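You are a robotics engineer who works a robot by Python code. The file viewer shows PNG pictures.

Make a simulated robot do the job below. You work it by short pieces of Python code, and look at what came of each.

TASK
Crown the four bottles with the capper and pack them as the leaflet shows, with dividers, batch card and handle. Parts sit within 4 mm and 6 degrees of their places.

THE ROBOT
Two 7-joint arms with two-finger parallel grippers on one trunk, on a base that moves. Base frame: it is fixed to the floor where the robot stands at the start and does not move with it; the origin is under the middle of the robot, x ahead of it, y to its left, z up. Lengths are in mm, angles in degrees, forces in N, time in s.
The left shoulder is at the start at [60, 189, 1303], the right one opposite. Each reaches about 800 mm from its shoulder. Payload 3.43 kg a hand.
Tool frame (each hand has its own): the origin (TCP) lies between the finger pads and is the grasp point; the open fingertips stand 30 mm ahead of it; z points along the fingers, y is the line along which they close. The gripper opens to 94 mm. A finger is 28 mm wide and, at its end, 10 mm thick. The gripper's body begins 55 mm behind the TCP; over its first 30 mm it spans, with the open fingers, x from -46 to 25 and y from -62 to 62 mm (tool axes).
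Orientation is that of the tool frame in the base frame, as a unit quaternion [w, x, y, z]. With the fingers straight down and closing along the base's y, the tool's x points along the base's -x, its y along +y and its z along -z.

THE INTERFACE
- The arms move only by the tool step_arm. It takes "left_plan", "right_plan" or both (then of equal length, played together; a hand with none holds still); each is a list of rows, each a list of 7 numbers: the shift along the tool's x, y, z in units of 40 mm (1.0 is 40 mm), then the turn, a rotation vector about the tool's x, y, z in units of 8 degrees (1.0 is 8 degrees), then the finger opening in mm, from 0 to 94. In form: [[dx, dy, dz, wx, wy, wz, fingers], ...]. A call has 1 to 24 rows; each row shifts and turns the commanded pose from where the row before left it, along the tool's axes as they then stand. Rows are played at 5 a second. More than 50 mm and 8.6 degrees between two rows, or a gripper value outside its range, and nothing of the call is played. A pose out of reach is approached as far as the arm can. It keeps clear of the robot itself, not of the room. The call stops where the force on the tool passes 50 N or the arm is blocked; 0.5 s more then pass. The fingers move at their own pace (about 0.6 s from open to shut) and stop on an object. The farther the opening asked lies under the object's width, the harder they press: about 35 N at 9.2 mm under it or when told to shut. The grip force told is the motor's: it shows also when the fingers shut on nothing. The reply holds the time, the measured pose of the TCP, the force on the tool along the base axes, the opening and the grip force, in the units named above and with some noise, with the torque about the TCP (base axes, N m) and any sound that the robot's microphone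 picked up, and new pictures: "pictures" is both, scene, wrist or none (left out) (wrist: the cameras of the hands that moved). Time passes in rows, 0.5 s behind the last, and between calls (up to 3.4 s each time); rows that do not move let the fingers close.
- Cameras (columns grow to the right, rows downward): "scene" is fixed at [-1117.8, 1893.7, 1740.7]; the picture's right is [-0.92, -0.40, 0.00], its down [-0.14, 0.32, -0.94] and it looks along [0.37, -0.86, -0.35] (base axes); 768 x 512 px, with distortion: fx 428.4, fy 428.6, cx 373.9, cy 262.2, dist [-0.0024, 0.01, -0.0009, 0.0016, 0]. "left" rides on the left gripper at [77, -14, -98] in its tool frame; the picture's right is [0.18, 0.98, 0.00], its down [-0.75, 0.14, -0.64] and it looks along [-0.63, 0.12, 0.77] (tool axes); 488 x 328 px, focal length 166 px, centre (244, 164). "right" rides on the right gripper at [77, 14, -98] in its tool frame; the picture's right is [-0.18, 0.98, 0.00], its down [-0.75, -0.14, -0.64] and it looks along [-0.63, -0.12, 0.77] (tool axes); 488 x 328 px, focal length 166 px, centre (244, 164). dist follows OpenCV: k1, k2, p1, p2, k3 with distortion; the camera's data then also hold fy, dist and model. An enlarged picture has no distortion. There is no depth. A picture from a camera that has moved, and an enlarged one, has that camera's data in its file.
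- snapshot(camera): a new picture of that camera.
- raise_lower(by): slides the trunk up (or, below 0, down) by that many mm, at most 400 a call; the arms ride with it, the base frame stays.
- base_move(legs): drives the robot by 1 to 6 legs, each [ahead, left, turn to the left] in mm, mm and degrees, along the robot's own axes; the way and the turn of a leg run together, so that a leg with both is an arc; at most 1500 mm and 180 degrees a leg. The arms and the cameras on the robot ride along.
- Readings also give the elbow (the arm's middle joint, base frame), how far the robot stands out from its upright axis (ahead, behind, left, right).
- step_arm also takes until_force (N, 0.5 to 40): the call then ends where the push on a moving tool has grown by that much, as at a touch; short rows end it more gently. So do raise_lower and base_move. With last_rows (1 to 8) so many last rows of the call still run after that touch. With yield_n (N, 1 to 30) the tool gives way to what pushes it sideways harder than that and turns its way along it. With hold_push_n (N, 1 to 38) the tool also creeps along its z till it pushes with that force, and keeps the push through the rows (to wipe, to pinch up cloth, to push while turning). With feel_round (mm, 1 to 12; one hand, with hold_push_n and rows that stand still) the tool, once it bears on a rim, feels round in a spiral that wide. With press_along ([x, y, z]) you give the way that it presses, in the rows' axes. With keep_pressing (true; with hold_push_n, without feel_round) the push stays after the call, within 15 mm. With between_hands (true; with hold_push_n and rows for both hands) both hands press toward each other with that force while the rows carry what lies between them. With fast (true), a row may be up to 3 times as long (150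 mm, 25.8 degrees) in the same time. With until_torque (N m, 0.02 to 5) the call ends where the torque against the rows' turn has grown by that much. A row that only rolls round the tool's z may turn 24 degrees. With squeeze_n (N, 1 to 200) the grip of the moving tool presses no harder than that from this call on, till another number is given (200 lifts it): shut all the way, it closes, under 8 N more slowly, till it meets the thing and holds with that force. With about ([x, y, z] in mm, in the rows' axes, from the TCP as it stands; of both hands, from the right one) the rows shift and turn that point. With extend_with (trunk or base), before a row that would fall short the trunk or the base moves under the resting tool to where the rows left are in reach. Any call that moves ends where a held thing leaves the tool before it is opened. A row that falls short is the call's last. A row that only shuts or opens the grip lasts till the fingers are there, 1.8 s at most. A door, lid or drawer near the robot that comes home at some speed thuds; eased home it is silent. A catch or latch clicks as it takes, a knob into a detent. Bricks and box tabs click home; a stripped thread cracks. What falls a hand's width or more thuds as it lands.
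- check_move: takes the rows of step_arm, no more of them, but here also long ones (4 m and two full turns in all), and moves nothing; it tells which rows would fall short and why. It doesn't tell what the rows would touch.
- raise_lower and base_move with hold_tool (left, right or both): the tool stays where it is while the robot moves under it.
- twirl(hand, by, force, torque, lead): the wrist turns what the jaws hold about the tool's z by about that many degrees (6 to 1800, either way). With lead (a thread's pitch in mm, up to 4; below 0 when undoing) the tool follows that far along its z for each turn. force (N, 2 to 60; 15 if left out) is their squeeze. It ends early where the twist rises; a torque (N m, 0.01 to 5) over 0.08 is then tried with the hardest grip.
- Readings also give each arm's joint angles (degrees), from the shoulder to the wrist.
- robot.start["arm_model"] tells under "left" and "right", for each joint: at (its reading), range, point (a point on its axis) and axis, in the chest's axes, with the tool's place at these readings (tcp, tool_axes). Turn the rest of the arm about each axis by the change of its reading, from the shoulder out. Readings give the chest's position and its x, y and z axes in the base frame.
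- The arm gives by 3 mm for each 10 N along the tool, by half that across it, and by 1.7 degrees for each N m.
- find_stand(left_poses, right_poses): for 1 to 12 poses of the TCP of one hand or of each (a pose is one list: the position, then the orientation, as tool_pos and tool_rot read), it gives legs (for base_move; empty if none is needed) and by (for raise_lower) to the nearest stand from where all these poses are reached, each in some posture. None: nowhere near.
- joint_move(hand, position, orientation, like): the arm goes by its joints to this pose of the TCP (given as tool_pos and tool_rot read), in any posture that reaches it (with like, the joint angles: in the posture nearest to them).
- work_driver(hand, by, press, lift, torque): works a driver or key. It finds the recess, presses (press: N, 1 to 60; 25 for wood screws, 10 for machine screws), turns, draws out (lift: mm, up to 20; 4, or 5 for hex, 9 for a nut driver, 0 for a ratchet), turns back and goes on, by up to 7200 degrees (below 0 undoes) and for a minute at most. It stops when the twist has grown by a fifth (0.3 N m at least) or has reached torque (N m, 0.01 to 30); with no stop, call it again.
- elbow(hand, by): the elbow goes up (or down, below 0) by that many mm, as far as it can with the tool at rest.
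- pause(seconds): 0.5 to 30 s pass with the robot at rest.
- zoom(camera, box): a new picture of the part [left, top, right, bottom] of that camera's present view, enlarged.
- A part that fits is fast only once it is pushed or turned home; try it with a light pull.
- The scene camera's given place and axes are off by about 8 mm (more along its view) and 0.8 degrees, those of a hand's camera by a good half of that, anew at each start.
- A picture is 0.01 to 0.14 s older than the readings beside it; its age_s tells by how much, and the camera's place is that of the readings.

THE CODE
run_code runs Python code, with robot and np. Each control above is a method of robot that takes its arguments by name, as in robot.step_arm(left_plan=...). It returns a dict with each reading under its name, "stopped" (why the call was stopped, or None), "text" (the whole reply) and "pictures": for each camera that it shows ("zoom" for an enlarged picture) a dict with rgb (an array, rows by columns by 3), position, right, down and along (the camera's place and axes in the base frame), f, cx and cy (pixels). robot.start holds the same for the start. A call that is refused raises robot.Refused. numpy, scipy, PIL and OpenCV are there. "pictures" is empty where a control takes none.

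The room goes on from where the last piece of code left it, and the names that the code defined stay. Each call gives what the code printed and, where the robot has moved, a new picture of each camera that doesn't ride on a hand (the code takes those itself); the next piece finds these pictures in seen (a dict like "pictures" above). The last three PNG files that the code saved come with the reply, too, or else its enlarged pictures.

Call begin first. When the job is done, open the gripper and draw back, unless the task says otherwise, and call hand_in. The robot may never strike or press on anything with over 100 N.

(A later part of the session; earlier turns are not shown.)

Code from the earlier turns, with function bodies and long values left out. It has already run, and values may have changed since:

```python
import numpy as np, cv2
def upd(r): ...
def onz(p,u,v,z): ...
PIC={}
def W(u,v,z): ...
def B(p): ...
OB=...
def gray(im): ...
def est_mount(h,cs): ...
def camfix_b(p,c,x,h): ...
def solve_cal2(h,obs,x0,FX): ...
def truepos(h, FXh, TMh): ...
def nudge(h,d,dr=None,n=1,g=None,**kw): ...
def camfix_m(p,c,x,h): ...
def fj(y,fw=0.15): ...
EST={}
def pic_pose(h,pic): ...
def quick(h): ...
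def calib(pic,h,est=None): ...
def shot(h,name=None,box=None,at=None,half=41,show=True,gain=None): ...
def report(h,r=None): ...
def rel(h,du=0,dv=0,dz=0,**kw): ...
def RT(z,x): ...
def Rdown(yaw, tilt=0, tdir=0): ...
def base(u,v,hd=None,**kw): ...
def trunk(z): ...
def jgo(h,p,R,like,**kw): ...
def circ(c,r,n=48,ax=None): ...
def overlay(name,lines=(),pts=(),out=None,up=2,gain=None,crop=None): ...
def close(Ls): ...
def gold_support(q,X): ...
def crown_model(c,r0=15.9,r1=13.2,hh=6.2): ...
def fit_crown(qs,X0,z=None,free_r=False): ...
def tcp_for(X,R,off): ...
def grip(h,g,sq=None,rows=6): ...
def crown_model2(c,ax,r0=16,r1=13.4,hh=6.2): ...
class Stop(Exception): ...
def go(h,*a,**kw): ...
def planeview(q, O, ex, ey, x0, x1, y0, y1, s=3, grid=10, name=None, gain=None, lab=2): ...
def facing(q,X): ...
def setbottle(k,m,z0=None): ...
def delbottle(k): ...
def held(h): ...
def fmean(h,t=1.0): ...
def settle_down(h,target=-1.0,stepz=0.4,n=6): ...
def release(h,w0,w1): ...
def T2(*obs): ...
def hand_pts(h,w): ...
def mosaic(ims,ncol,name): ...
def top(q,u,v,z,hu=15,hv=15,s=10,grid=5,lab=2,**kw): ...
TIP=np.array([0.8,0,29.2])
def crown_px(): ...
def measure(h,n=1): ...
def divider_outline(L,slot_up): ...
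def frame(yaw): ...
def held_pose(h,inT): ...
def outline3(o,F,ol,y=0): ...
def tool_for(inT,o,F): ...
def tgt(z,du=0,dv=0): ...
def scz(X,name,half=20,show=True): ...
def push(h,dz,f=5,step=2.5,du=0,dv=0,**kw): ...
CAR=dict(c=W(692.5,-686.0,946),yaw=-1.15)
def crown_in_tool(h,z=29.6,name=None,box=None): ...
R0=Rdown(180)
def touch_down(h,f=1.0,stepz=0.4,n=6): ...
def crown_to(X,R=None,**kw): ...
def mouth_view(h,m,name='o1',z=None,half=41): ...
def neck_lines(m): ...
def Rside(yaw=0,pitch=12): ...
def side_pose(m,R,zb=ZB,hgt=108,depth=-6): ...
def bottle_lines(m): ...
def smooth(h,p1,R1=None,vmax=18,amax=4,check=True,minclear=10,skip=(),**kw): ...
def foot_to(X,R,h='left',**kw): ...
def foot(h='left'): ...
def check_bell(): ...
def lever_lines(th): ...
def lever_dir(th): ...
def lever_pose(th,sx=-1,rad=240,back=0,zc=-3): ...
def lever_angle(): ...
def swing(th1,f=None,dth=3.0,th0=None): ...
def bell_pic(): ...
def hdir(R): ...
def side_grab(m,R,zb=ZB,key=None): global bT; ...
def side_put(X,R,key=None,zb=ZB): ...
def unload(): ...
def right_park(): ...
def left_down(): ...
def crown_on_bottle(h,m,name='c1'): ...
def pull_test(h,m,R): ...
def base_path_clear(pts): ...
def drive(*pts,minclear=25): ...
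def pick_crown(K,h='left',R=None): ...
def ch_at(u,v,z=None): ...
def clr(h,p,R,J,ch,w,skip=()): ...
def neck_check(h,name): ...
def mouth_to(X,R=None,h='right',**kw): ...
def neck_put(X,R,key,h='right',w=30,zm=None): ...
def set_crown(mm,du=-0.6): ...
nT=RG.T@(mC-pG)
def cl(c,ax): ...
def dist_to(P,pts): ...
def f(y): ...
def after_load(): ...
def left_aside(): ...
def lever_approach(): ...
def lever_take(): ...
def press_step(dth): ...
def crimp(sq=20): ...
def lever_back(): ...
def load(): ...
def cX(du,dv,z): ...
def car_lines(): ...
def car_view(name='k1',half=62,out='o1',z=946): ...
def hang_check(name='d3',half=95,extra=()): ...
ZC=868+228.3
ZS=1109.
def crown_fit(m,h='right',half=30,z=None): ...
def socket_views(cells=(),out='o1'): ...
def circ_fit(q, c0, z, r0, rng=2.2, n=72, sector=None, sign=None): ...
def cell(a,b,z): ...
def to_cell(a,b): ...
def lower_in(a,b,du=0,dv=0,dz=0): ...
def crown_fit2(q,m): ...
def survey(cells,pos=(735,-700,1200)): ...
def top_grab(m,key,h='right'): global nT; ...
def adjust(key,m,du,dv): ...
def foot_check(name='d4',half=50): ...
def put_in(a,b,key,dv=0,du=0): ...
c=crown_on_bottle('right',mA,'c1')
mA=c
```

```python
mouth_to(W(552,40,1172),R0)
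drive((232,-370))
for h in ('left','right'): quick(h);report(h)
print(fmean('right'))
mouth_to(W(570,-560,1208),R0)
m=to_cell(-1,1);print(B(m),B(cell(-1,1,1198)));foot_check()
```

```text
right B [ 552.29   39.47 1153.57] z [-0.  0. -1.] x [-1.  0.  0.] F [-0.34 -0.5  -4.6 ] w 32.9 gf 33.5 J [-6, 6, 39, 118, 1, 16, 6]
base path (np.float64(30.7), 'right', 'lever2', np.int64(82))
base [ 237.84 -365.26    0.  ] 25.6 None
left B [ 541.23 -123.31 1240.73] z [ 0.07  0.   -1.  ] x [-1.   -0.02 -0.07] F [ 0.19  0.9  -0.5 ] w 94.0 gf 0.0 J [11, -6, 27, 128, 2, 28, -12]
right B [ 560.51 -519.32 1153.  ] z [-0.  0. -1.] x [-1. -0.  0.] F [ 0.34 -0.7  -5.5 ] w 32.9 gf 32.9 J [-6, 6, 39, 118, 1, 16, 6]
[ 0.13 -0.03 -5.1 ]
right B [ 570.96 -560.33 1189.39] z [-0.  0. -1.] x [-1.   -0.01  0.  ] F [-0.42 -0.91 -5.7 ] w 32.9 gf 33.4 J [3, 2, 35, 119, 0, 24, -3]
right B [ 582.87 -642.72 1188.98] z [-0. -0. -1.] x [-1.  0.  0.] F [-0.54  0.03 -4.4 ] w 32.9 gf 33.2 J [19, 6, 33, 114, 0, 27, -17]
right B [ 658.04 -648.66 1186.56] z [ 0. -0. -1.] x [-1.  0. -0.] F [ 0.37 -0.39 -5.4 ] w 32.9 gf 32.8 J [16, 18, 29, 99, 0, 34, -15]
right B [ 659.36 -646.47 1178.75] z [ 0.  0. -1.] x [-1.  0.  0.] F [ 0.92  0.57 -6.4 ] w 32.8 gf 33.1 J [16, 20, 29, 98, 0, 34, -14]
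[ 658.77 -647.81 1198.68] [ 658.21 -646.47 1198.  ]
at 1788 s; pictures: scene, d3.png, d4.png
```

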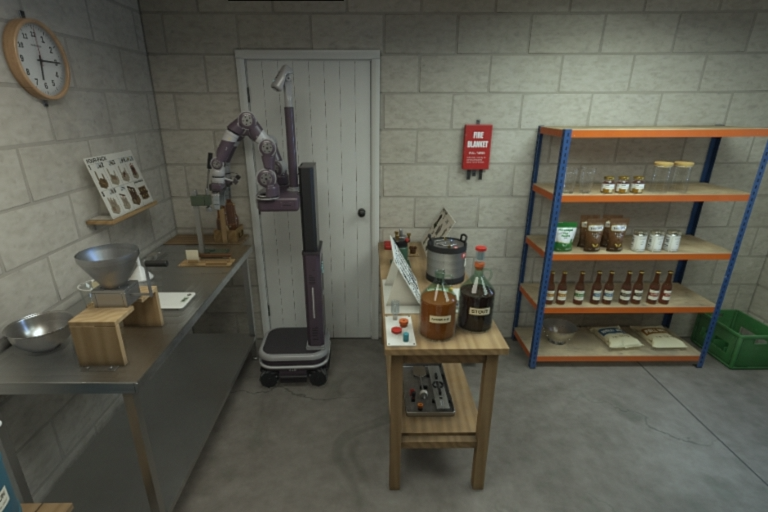

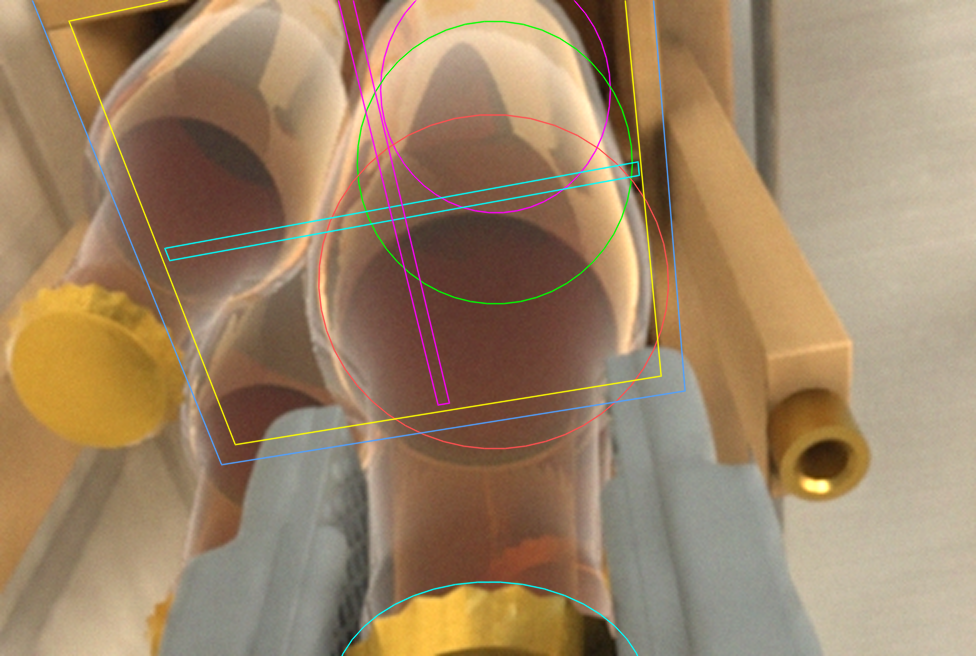

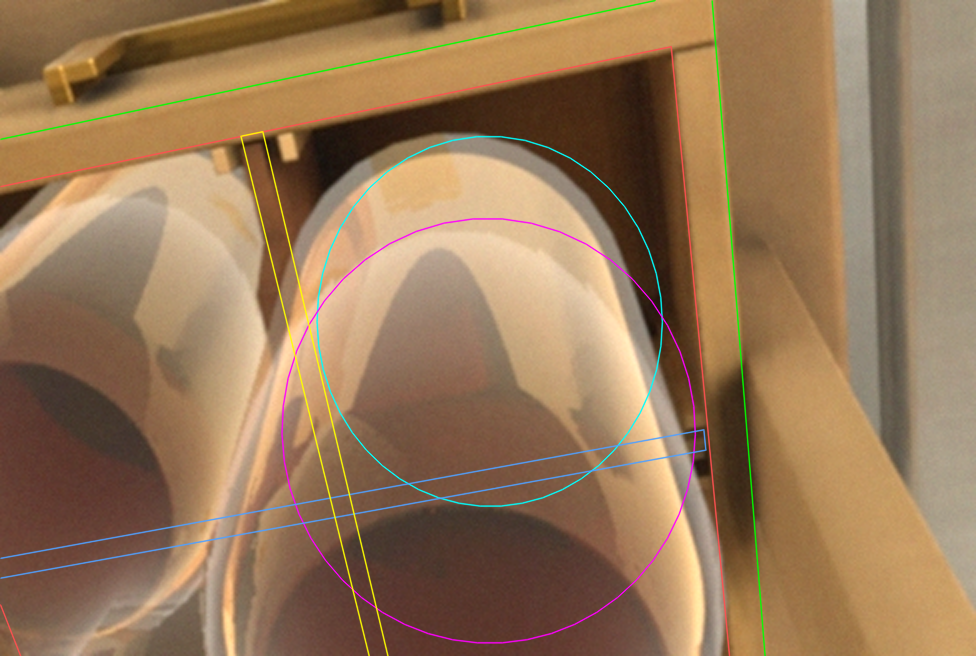

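```python
p,R=EST['right'];m=p+R@nT;ims=[]
for i in range(9):
    upd(robot.step_arm(right_plan=[[0,0,0,0,0,0,0]]*(1+i%3)))
    q=shot('right','d4',at=m+[0,0,-228],half=50,show=False)
    ims.append(overlay('d4',bottle_lines(m)[:2],up=1,out='tmp')[40:240,100:400])
mosaic(ims,3,'o1')
```

```text
at 1792 s; pictures: scene, tmp.png, o1.png
```

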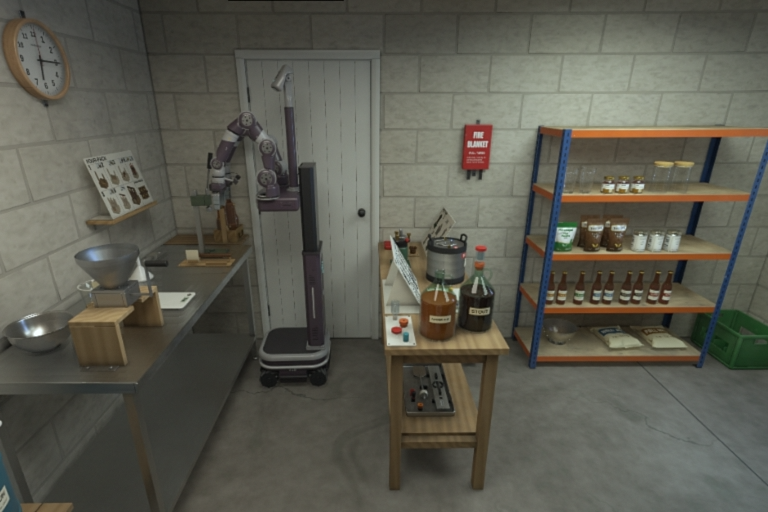

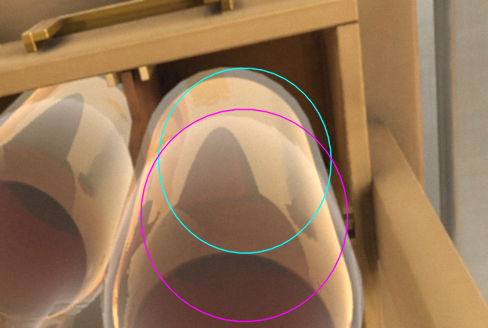

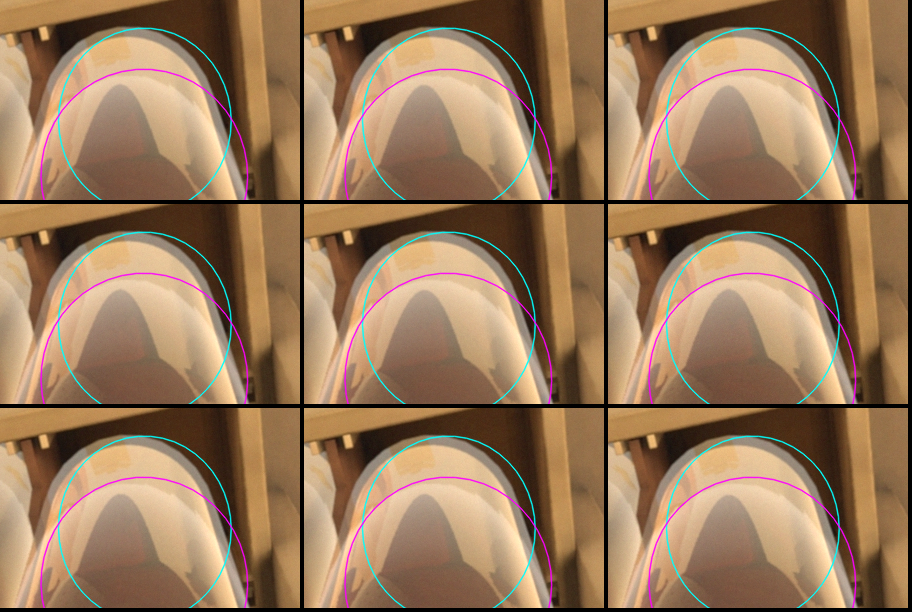

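```python
lower_in(-1,1,0.6,5.0,0)
foot_check()
```

```text
right B [ 659.96 -641.47 1178.75] z [ 0.  0. -1.] x [-1.  0.  0.] F [ 0.19 -0.31 -5.3 ] w 32.7 gf 32.2 J [15, 19, 29, 99, 0, 33, -14]
right B [ 657.97 -640.46 1138.44] z [ 0.  0. -1.] x [-1.  0. -0.] F [ 0.98 -0.01 -5.2 ] w 32.4 gf 32.0 J [15, 24, 32, 97, 0, 27, -14]
right B [ 661.46 -640.67 1094.21] z [-0.  0. -1.] x [-1.   -0.01  0.  ] F [-0.64  0.29 -5.4 ] w 32.4 gf 32.2 J [15, 30, 34, 93, 0, 22, -14]
right B [ 659.96 -641.47 1083.05] z [ 0.  0. -1.] x [-1.  0.  0.] F [-0.63  0.07 -4.1 ] w 32.5 gf 31.7 J [15, 32, 35, 92, 0, 20, -14]
[ 0.14  0.02 -5.18]
at 1802 s; pictures: scene, d3.png, d4.png
```

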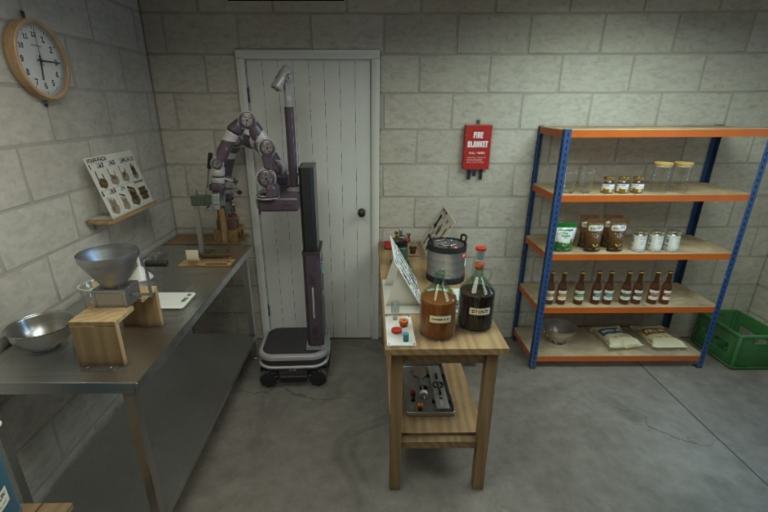

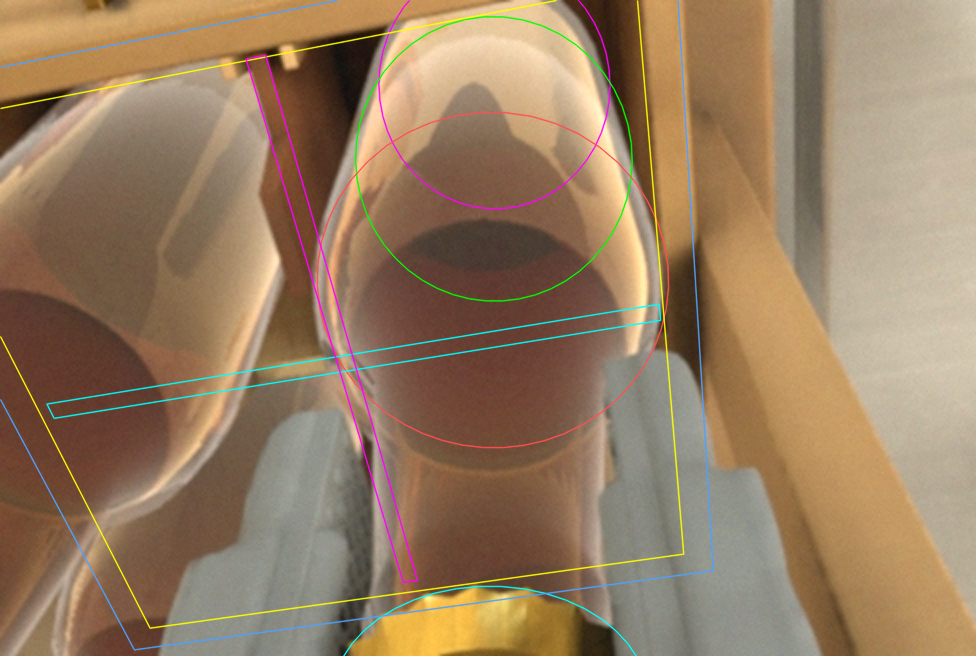

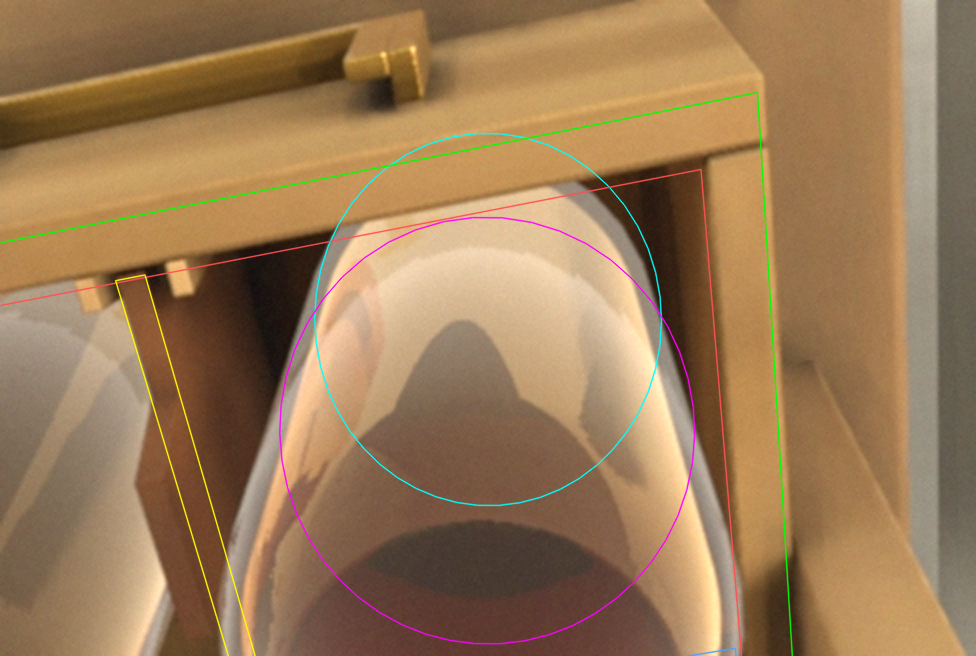

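```python
mA=put_in(-1,1,'bA',dv=-2.7,du=-1.0)
def socket_views(cells=(),out='o1'):
    ims=[];F=frame(CAR['yaw'])
    for s in (1,-1):
        X=cX(0,s*90.5,ZS);q=shot('right','sk%d'%s,at=X,half=28,show=False);b=B(X).round()
        ims.append(top(q,b[0],b[1],ZS,14,14,14,2,lab=2))
    for a,bb in cells:
        X=cell(a,bb,ZC-4.5);q=shot('right','cr%d%d'%(a,bb),at=X,half=30 if a>0 else 40,show=False);b=B(X).round()
        ims.append(top(q,b[0],b[1],ZC-4.5,24.5,24.5,8,2,lab=4))
    mosaic(ims,3,out)
ALL=[(1,-1),(1,1),(-1,-1),(-1,1)]
sv,sk=survey(ALL,pos=(705,-700,1205))
```

```text
right B [ 658.53 -645.78 1081.83] z [ 0.  0. -1.] x [-1. -0. -0.] F [-0.56  0.7  -5.4 ] w 32.8 gf 31.2 J [16, 32, 35, 92, 0, 21, -15]
moved [ 0.68 -1.43 -4.61] now [ 659.21 -647.21 1077.21] F [ 0.07 -0.28 -5.21] T [0.01 0.05 0.  ] | stopped in row 5 (right hand): the force on the tool changed []
bears [ 0.16  0.64 -0.46]
mouth [ 659.06 -646.26 1097.42]
released w 46.1 [-0.13 -0.05 -0.6 ] None []
right B [ 659.65 -644.84 1150.03] z [-0. -0. -1.] x [-1. -0.  0.] F [-0.1   0.27  0.9 ] w 46.1 gf 0.0 J [16, 23, 31, 97, 0, 29, -15]
crown at [ 659.92 -646.55 1091.8 ] med res 0.11
in carrier frame [-33.09  38.25]
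right B [ 702.93 -701.25 1204.84] z [ 0.    0.01 -1.  ] x [-1.    0.01 -0.  ] F [-0.21 -0.45  1.1 ] w 93.4 gf 0.1 J [22, 27, 23, 86, 1, 44, -21]
socket [ 694.61 -596.   1109.  ] 8.9 0.029
Traceback (most recent call last):
  File "code210", line 12, in <module>
    sv,sk=survey(ALL,pos=(705,-700,1205))
          ~~~~~~^^^^^^^^^^^^^^^^^^^^^^^^^
  File "code198", line 15, in survey
    c,r,e=circ_fit(PIC['sk%d'%s],cX(0,s*90.5,ZS),ZS,7.9,2.0);sk.append(c);print('socket',B(c),round(r,2),round(e,3))
          ~~~~~~~~^^^^^^^^^^^^^^^^^^^^^^^^^^^^^^^^^^^^^^^^^^
  File "code193", line 11, in circ_fit
    P=np.array(P);s_=least_squares(lambda y:np.linalg.norm(P-y[:2],axis=1)-y[2],[*c,r0],loss='cauchy',f_scale=0.1);c=s_.x[:2];r0=s_.x[2];rng=max(0.6,rng*0.5)
                     ~~~~~~~~~~~~~^^^^^^^^^^^^^^^^^^^^^^^^^^^^^^^^^^^^^^^^^^^^^^^^^^^^^^^^^^^^^^^^^^^^^^^^^^^^^^^^
  File "code193", line 11, in <lambda>
    P=np.array(P);s_=least_squares(lambda y:np.linalg.norm(P-y[:2],axis=1)-y[2],[*c,r0],loss='cauchy',f_scale=0.1);c=s_.x[:2];r0=s_.x[2];rng=max(0.6,rng*0.5)
                                                           ~^~~~~~
ValueError: operands could not be broadcast together with shapes (0,) (2,)
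at 1816 s; pictures: scene, c1.png, o1.png
```

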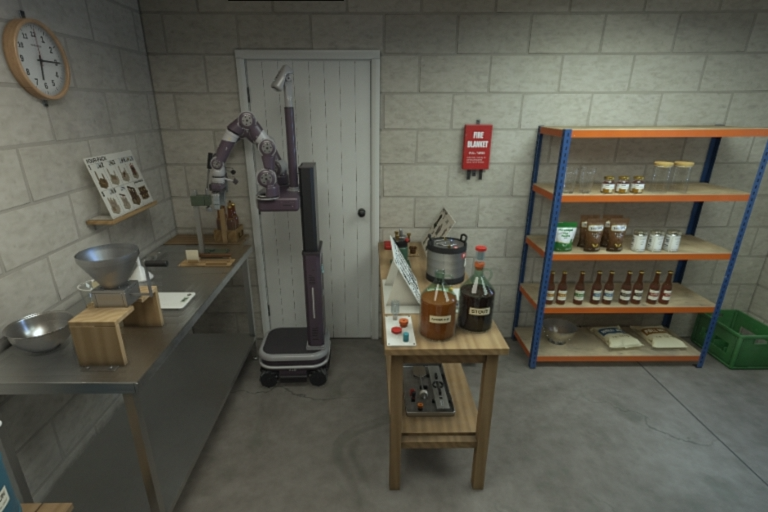

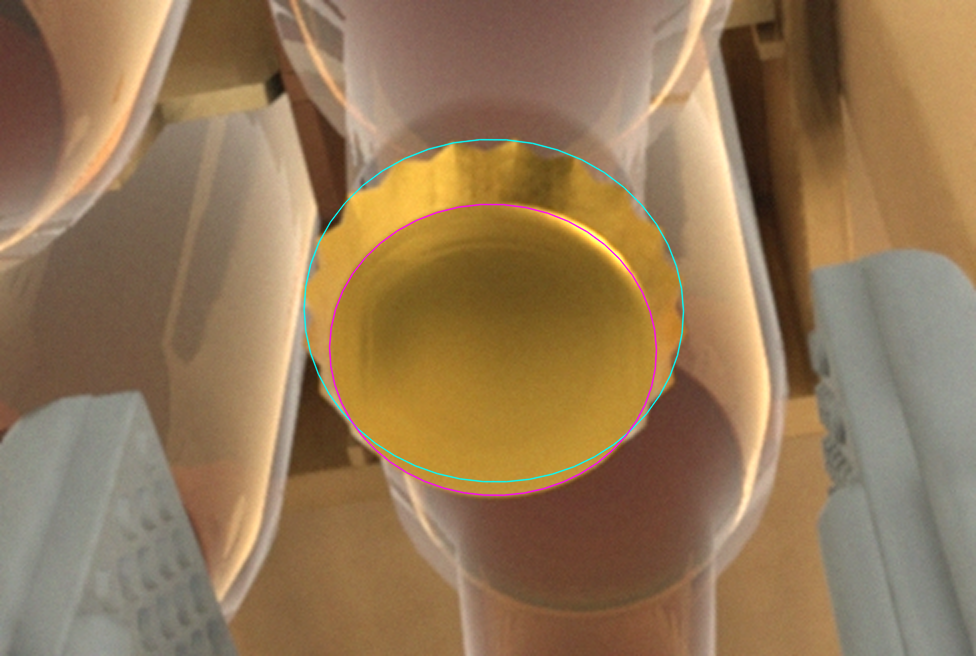

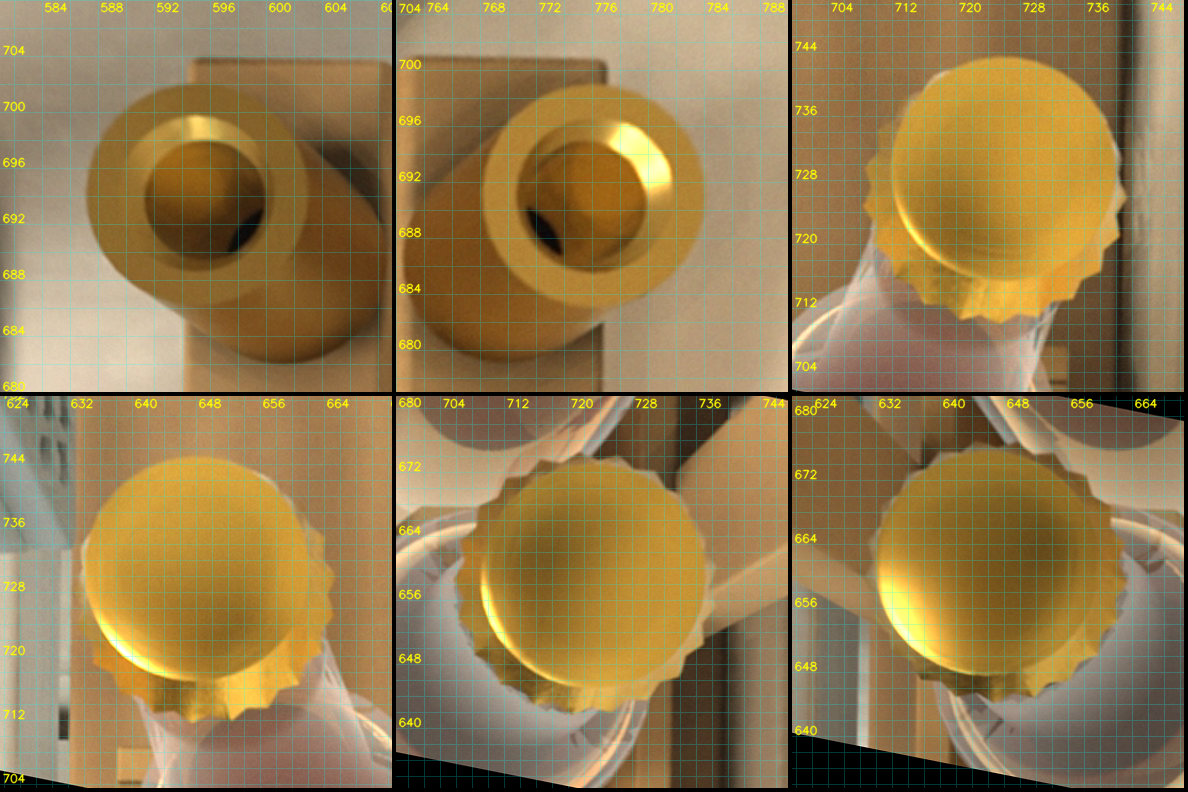

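```python
for k,(a,b) in zip(('bC','bB','bD','bA'),ALL): setbottle(k,cell(a,b,ZC))
OB['carrier']=(610,768,-770,-602,860,947)
go('right',W(600,-620,1205),R0,g=94)
go('right',W(545,-580,1200),R0)
drive((232,-370),(232,-60),(260,-60))
for h in ('left','right'): quick(h);report(h)
RK=Rdown(270)
go('right',W(640,-215,1120),Rdown(225))
go('right',W(763,-205,1040),RK)
measure('right');shot('right','cd1',at=W(763,-204,910),half=70);shot('right','cd1w')
```

```text
right B [ 600.54 -619.39 1205.64] z [ 0.  0. -1.] x [-1. -0. -0.] F [0.53 0.2  0.8 ] w 93.4 gf 0.0 J [14, 6, 32, 112, 0, 31, -13]
right B [ 548.84 -580.82 1197.18] z [ 0. -0. -1.] x [-1.    0.01 -0.  ] F [ 0.17  0.14 -0.4 ] w 93.4 gf 0.1 J [8, -2, 35, 123, 0, 24, -6]
base path (np.float64(40.3), 'right', 'lever2', np.int64(82))
base [ 230.5  -369.27    0.  ] 24.5 None
base [228.57 -57.36   0.  ] 24.5 None
base [259.78 -57.9    0.  ] 24.7 None
left B [ 574.68  175.81 1239.57] z [ 0.06 -0.   -1.  ] x [-1.   -0.   -0.06] F [ 0.79 -0.91  0.4 ] w 94.0 gf 0.0 J [11, -6, 27, 128, 2, 28, -12]
right B [ 573.03 -283.02 1195.93] z [-0. -0. -1.] x [-1.    0.03  0.  ] F [0.04 0.09 0.2 ] w 93.4 gf 0.1 J [8, -2, 35, 123, 0, 24, -6]
right B [ 638.37 -216.32 1118.8 ] z [ 0.  0. -1.] x [-0.71 -0.71 -0.01] F [ 0.55 -0.47  0.7 ] w 93.4 gf 0.0 J [-6, 18, 39, 105, 0, 18, -39]
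right B [ 761.16 -201.92 1041.43] z [-0.01 -0.   -1.  ] x [ 0. -1.  0.] F [-0.1   0.27  0.  ] w 93.4 gf 0.0 J [-6, 49, 29, 73, 0, 29, -84]
at 1828 s; pictures: scene, cd1.png, cd1w.png
```

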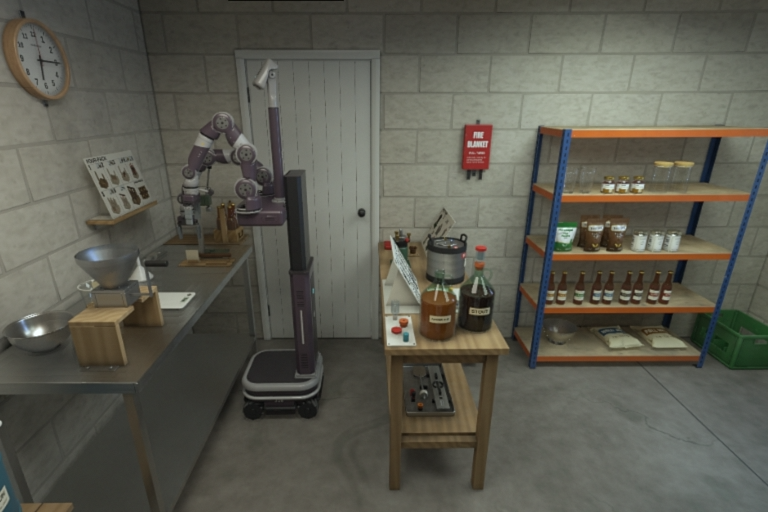

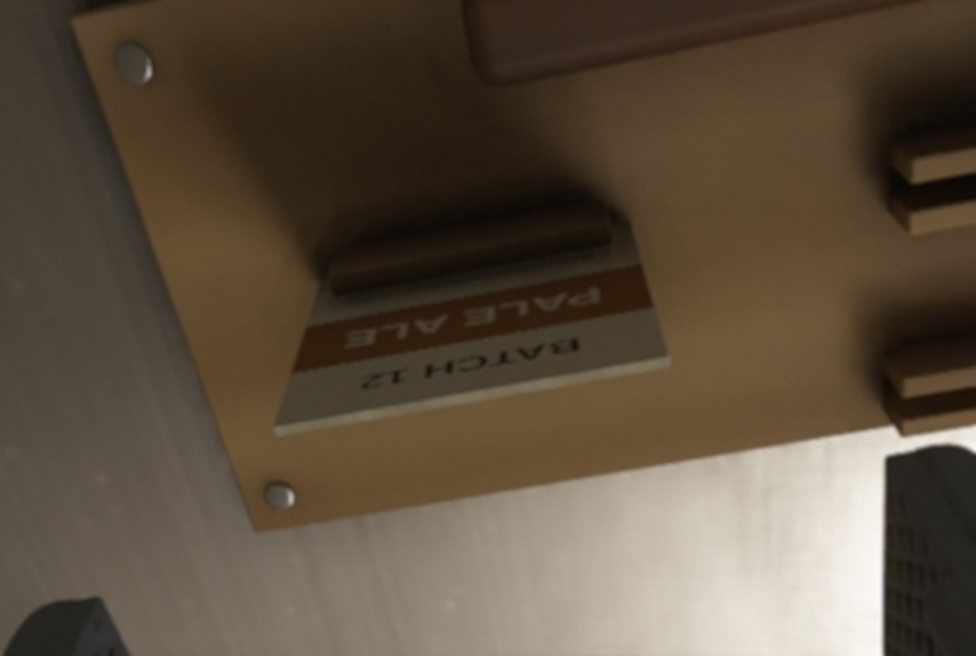

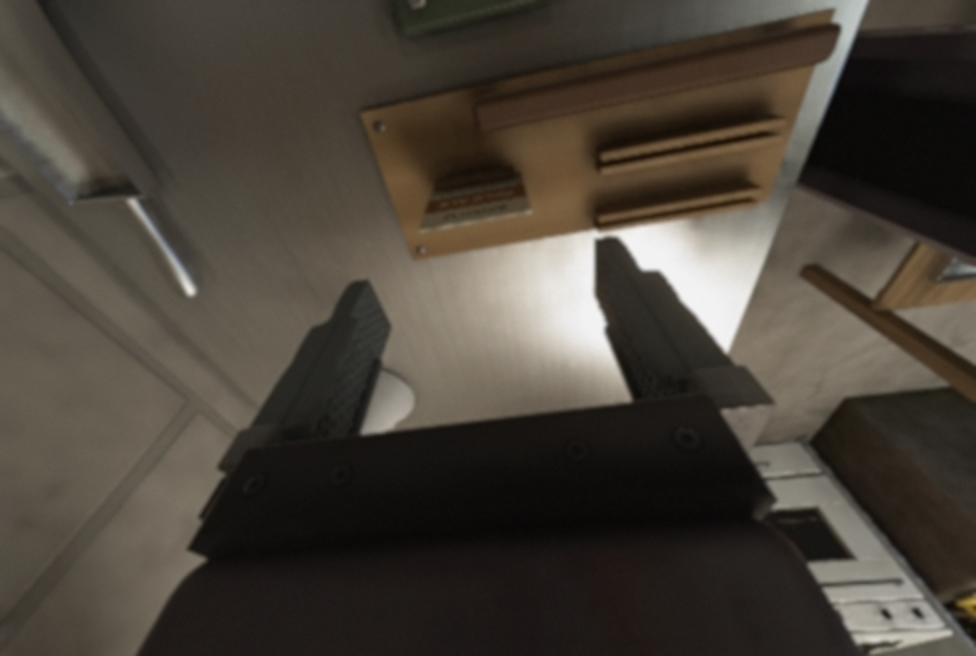

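```python
go('right',W(745,-130,1010),RK)
measure('right');shot('right','cd2',at=W(765,-204,910),half=80)
go('right',W(640,-130,1000),RK)
measure('right');shot('right','sl1',at=W(620,-200,880),half=120)
go('right',W(620,-210,1000),RK)
measure('right');shot('right','sl2',at=W(620,-200,880),half=120)
```

```text
right B [ 745.26 -130.41 1014.19] z [-0. -0. -1.] x [-0. -1.  0.] F [ 0.23 -0.22 -0.3 ] w 93.4 gf 0.1 J [-16, 52, 30, 71, 0, 27, -74]
right B [ 640.73 -130.77  997.31] z [ 0.01 -0.   -1.  ] x [ 0. -1.  0.] F [-0.25 -0.55  1.2 ] w 93.4 gf 0.0 J [-20, 41, 42, 88, -1, 8, -70]
right B [ 618.39 -212.57 1001.46] z [ 0. -0. -1.] x [ 0. -1.  0.] F [-1.29 -0.18 -0.1 ] w 93.4 gf 0.1 J [-7, 36, 47, 95, 0, 2, -83]
at 1833 s; pictures: scene, cd2.png, sl1.png, sl2.png
```

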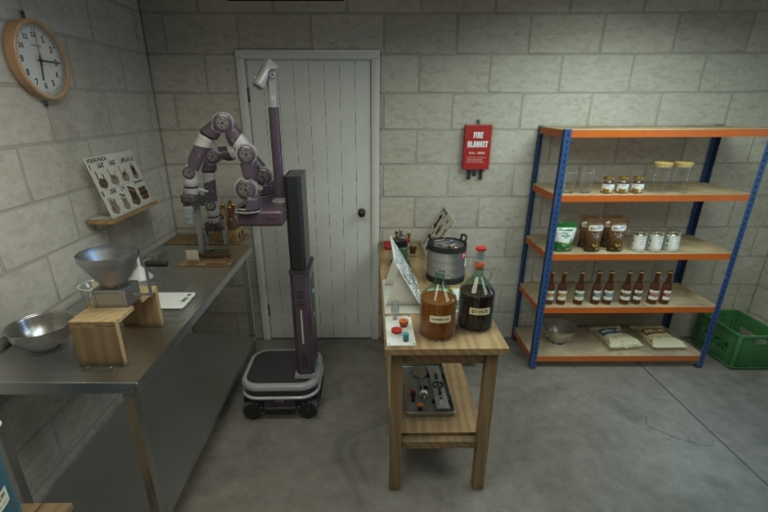

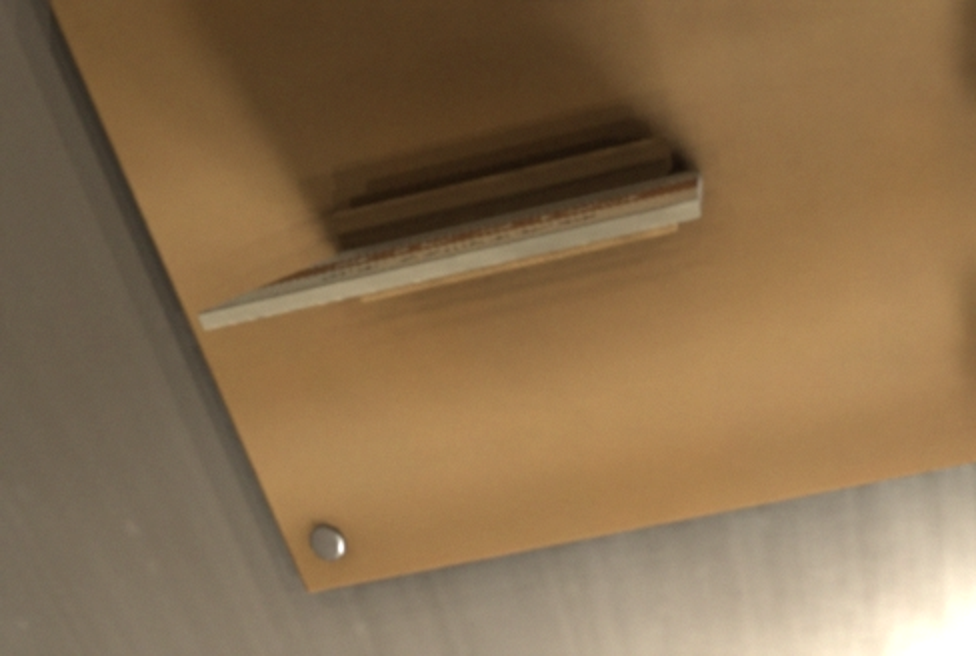

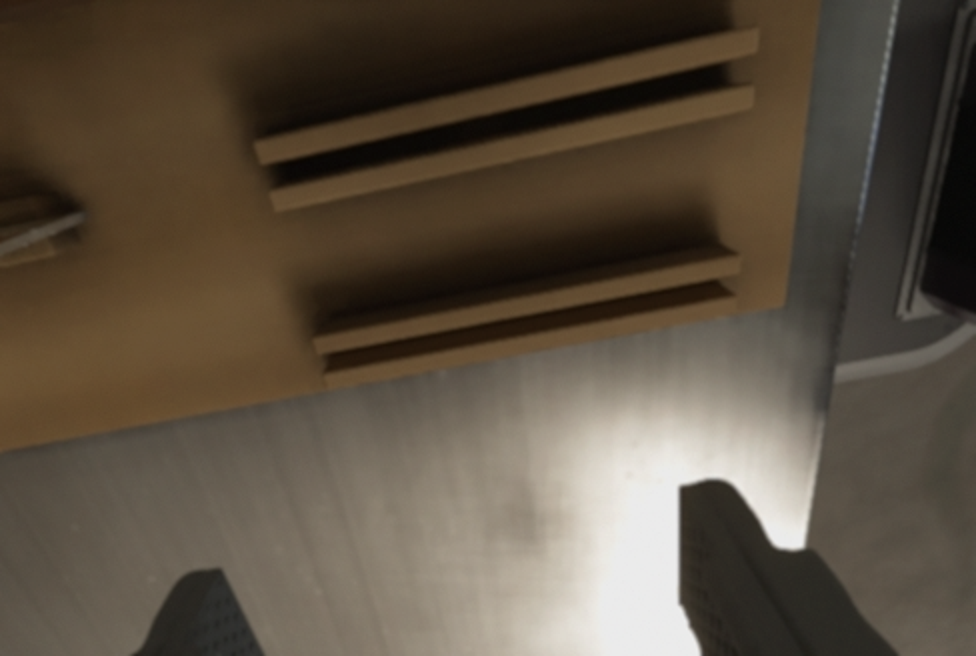

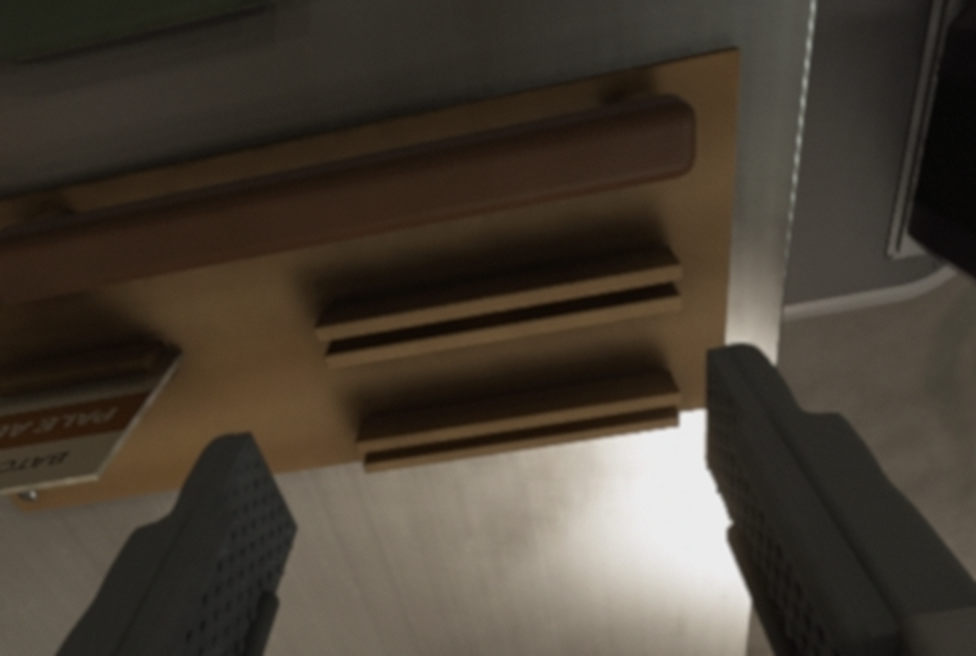

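```python
print('card top front far/near, back far/near, bottom near')
T2(('cd1',276,428),('cd2',199,315));T2(('cd1',668,358),('cd2',700,198),('sl2',100,474))
T2(('cd1',279,436),('cd2',207,331));T2(('cd1',671,367),('cd2',701,217))
T2(('cd1',631,223),('cd2',697,172),('sl2',178,348))
print('slot A rails')
T2(('sl1',254,142),('sl2',317,327));T2(('sl1',261,165),('sl2',322,340));T2(('sl1',271,190),('sl2',327,354));T2(('sl1',278,212),('sl2',332,367))
T2(('sl1',758,29),('sl2',681,263));T2(('sl1',756,55),('sl2',680,278));T2(('sl1',754,85),('sl2',680,295));T2(('sl1',752,109),('sl2',679,309))
print('slot B rails')
T2(('sl1',314,338),('sl2',357,442));T2(('sl1',319,355),('sl2',361,451));T2(('sl1',324,373),('sl2',364,461));T2(('sl1',329,389),('sl2',367,471))
T2(('sl1',739,253),('sl2',678,391));T2(('sl1',738,273),('sl2',678,403))
print('rack corner');T2(('cd1',258,531),('cd2',312,592));T2(('sl1',785,305),('sl2',722,408))
```

```text
card top front far/near, back far/near, bottom near
    [ 801.  -204.8  940.9] [0.2, 0.2]
    [ 732.  -203.2  937.5] [0.7, 0.6, 0.3]
    [ 801.3 -202.9  939.9] [0.2, 0.2]
    [ 732.1 -202.   940. ] [0.0, 0.0]
    [ 732.7 -206.2  865. ] [1.1, 0.6, 1.7]
slot A rails
    [ 676.9 -210.8  877.9] [0.3, 0.3]
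    [ 676.9 -206.2  877.9] [0.4, 0.4]
    [ 676.7 -200.9  877.7] [0.1, 0.1]
    [ 676.5 -196.1  878.1] [0.1, 0.1]
    [ 556.3 -208.6  876.7] [0.2, 0.2]
    [ 556.7 -204.2  877.5] [0.3, 0.3]
    [ 556.9 -198.8  878.1] [0.3, 0.3]
    [ 557.3 -194.5  878.8] [0.4, 0.4]
slot B rails
    [ 677.3 -165.4  878.7] [0.1, 0.1]
    [ 677.7 -160.3  877.1] [0.0, 0.0]
    [ 678.3 -154.9  875.9] [0.1, 0.1]
    [ 678.4 -150.1  876. ] [0.3, 0.3]
    [ 558.1 -164.2  878.8] [0.2, 0.2]
    [ 558.2 -159.5  879.2] [0.3, 0.3]
rack corner
    [ 837.4 -148.3  862. ] [0.2, 0.2]
    [ 538.2 -144.1  862.8] [0.1, 0.1]
at 1833 s; pictures: none, as the robot has not moved
```

```python
for px in ((333,215),(660,137),(340,232),(669,153),(360,302),(679,232)): print(B(onz(PIC['cd2'],px[0]/2,px[1]/2,878)).round(1))
T2(('cd1',327,272),('cd2',333,215));T2(('cd1',333,294),('cd2',340,232));T2(('cd1',611,243),('cd2',669,153))
go('right',W(700,-190,1010),RK)
go('right',W(690,-128,985),RK)
measure('right');shot('right','cd3',at=W(745,-203,890),half=45)
go('right',W(770,-105,1000),RK)
measure('right');shot('right','cd4',at=W(766,-203,900),half=70)
```

```text
[ 797.5 -212.4  878. ]
[ 737.9 -211.5  878. ]
[ 797.3 -209.9  878. ]
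[ 736.8 -209.2  878. ]
[ 798.1 -199.5  878. ]
[ 737.5 -198.2  878. ]
    [ 796.7 -212.3  880.8] [0.1, 0.1]
    [ 795.1 -209.7  887. ] [0.5, 0.5]
    [ 737.1 -209.   888.8] [0.7, 0.7]
right B [ 700.69 -189.74 1007.98] z [-0. -0. -1.] x [-0.01 -1.    0.  ] F [-0.3  0.8 -0.2] w 93.4 gf 0.0 J [-9, 44, 38, 81, 0, 17, -81]
right B [ 689.7  -126.28  985.69] z [-0. -0. -1.] x [ 0. -1.  0.] F [-0.23  0.22 -0.5 ] w 93.4 gf 0.0 J [-18, 49, 37, 78, 0, 16, -72]
right B [ 771.34 -105.06 1001.91] z [ 0.    0.01 -1.  ] x [ 0.   -1.   -0.01] F [-0.59  0.38  0.4 ] w 93.4 gf 0.1 J [-18, 60, 26, 62, 1, 32, -73]
at 1837 s; pictures: scene, cd3.png, cd4.png
```

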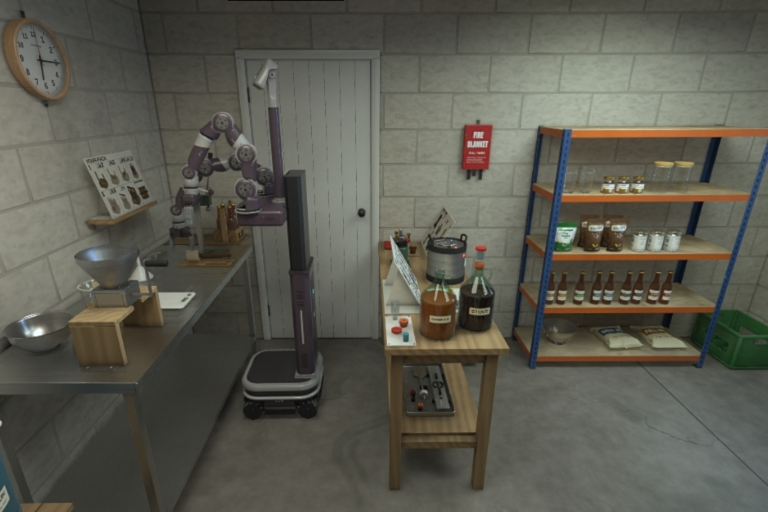

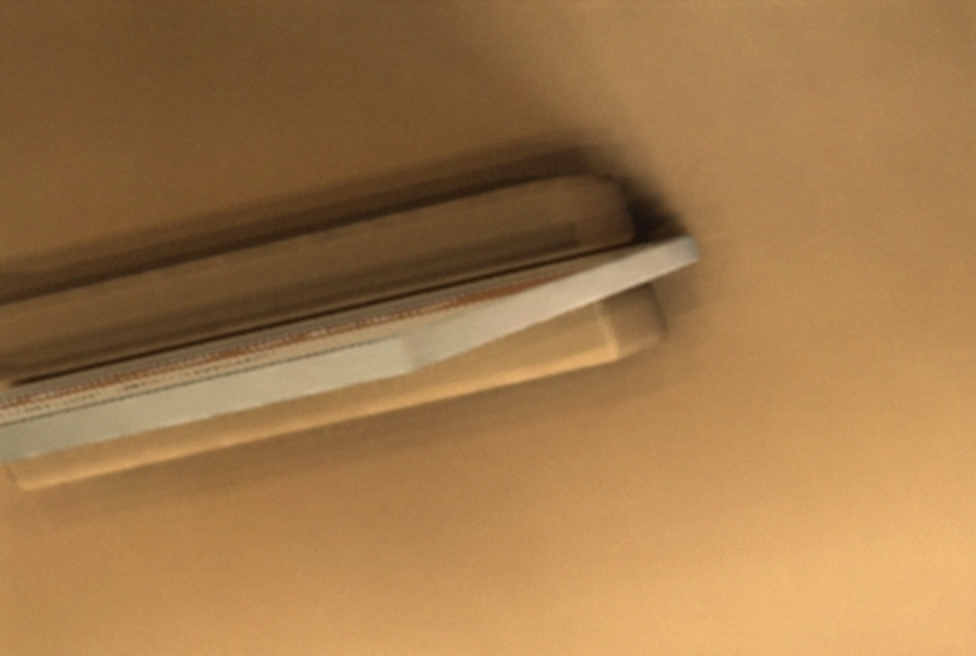

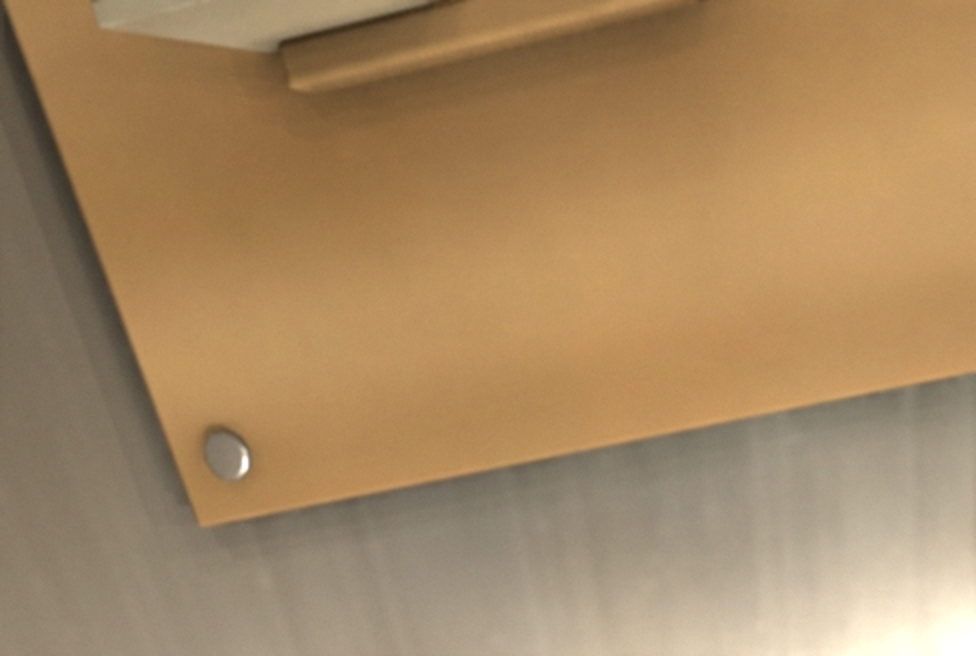

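```python
trunk(1285)
del OB['card']
CT=W(766.6,-203.2,940);CY=-1.05
RK=Rdown(270+CY)
go('right',tcp_for(CT+[0,0,20],RK,TIP),RK,g=90)
go('right',tcp_for(CT+[0,0,8],RK,TIP),RK,fine=1)
def card_lines(o,F,w=69.6,h=74,t=2):
    # o top centre; F columns: across, normal (print side), up
    return [np.array([o+F[:,0]*a*w/2+F[:,1]*s*t/2-F[:,2]*b*h for a,b in ((1,0),(-1,0),(-1,1),(1,1),(1,0))]) for s in (1,-1)]
Fc=np.c_[frame(CY)[:,0],-frame(CY)[:,1],[0,0,1]]
measure('right');shot('right','cd5',at=CT+[0,0,-15],half=100,show=False);overlay('cd5',card_lines(CT,Fc))
```

```text
chest 1285.7 None
right B [ 764.47 -202.08  992.3 ] z [ 0.  0. -1.] x [-0.02 -1.   -0.  ] F [-0.4  -0.15 -0.5 ] w 90.1 gf 0.1 J [-6, 44, 30, 74, 0, 32, -83]
right B [ 766.61 -202.4   977.2 ] z [ 0.  0. -1.] x [-0.02 -1.    0.  ] F [ 0.98  0.21 -0.2 ] w 90.1 gf 0.0 J [-6, 47, 30, 72, 1, 31, -84]
at 1842 s; pictures: scene, cd5.png
```

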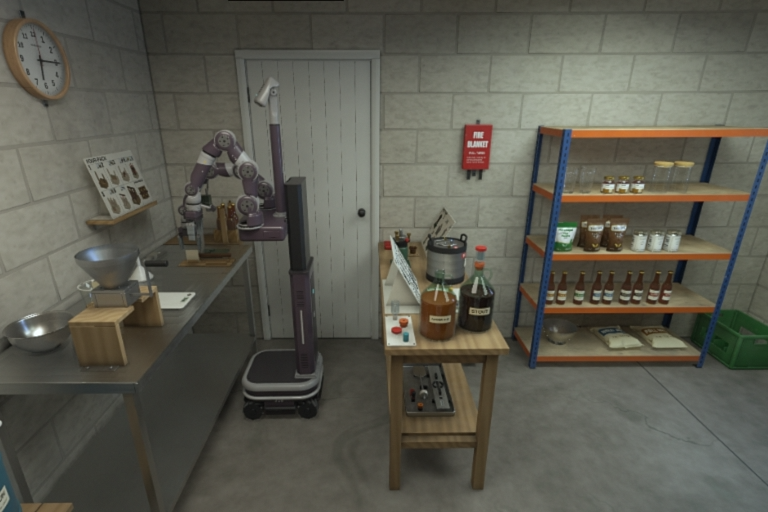

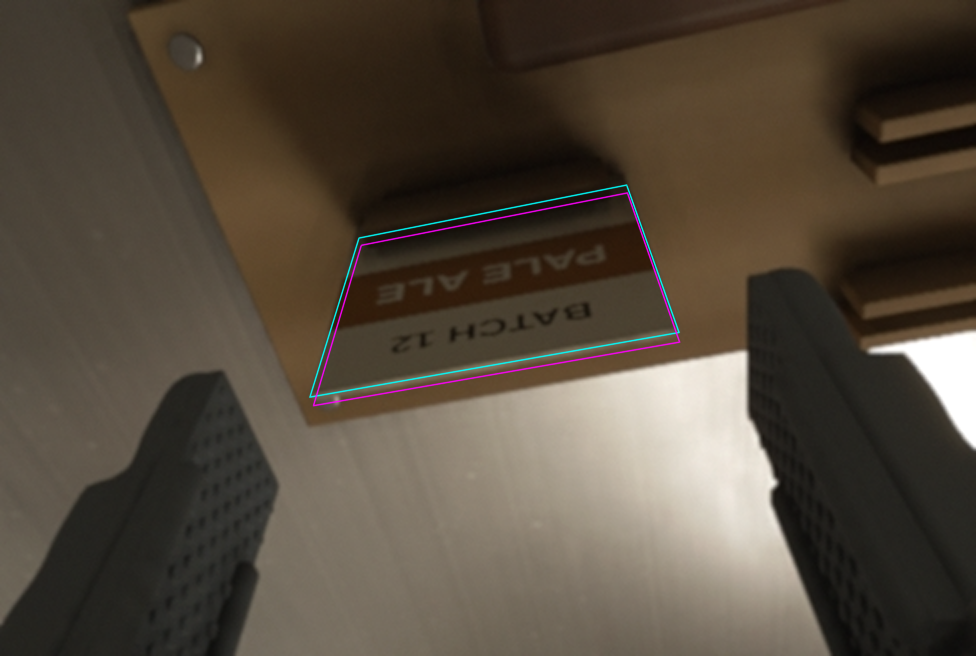

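```python
CT=CT+W(0.3,-0.6,0)
go('right',tcp_for(CT+[0,0,-20],RK,TIP),RK,g=86,step=7,until_force=3)
go('right',tcp_for(CT+[0,0,-20],RK,TIP),RK,fine=1)
grip('right',76,8,4);grip('right',0,8,8)
pG,RG=measure('right');cdT={'o':RG.T@(CT-pG),'F':RG.T@Fc};cdT['o'][1]=0;print(cdT)
r=go('right',EST['right'][0]+[0,0,32],RK,step=4,until_force=3,check=False);print(fmean('right'))
def card_check(name='cd5',half=100,extra=()):
    measure('right');o,F=held_pose('right',cdT);shot('right',name,at=o-F[:,2]*30,half=half,show=False);overlay(name,card_lines(o,F)+list(extra));return o,F
card_check()
```

```text
right B [ 766.91 -203.    949.2 ] z [ 0.  0. -1.] x [-0.02 -1.    0.  ] F [ 0.06 -0.58 -0.1 ] w 85.8 gf 0.2 J [-6, 52, 30, 69, 0, 29, -82]
right B [ 766.91 -203.    949.2 ] z [ 0.  0. -1.] x [-0.02 -1.    0.  ] F [-0.27 -0.1   0.4 ] w 85.8 gf 0.1 J [-6, 51, 30, 70, 0, 29, -84]
right w 76.8 gf 0.1 F [ 0.04 -0.07 -0.01] None
right w 69.6 gf 7.0 F [ 0.32 -0.39  1.49] None
{'o': array([-0.22,  0.  ,  9.61]), 'F': array([[ 0.01,  1.  , -0.  ],
       [-1.  ,  0.01,  0.  ],
       [-0.  , -0.  , -1.  ]])}
right B [ 766.34 -204.89  982.18] z [-0.  0. -1.] x [-0.02 -1.   -0.  ] F [0.79 0.52 0.1 ] w 69.6 gf 7.3 J [-6, 46, 30, 73, 0, 31, -84]
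[-0.12 -0.15  0.01]
at 1853 s; pictures: scene, cd5.png
```

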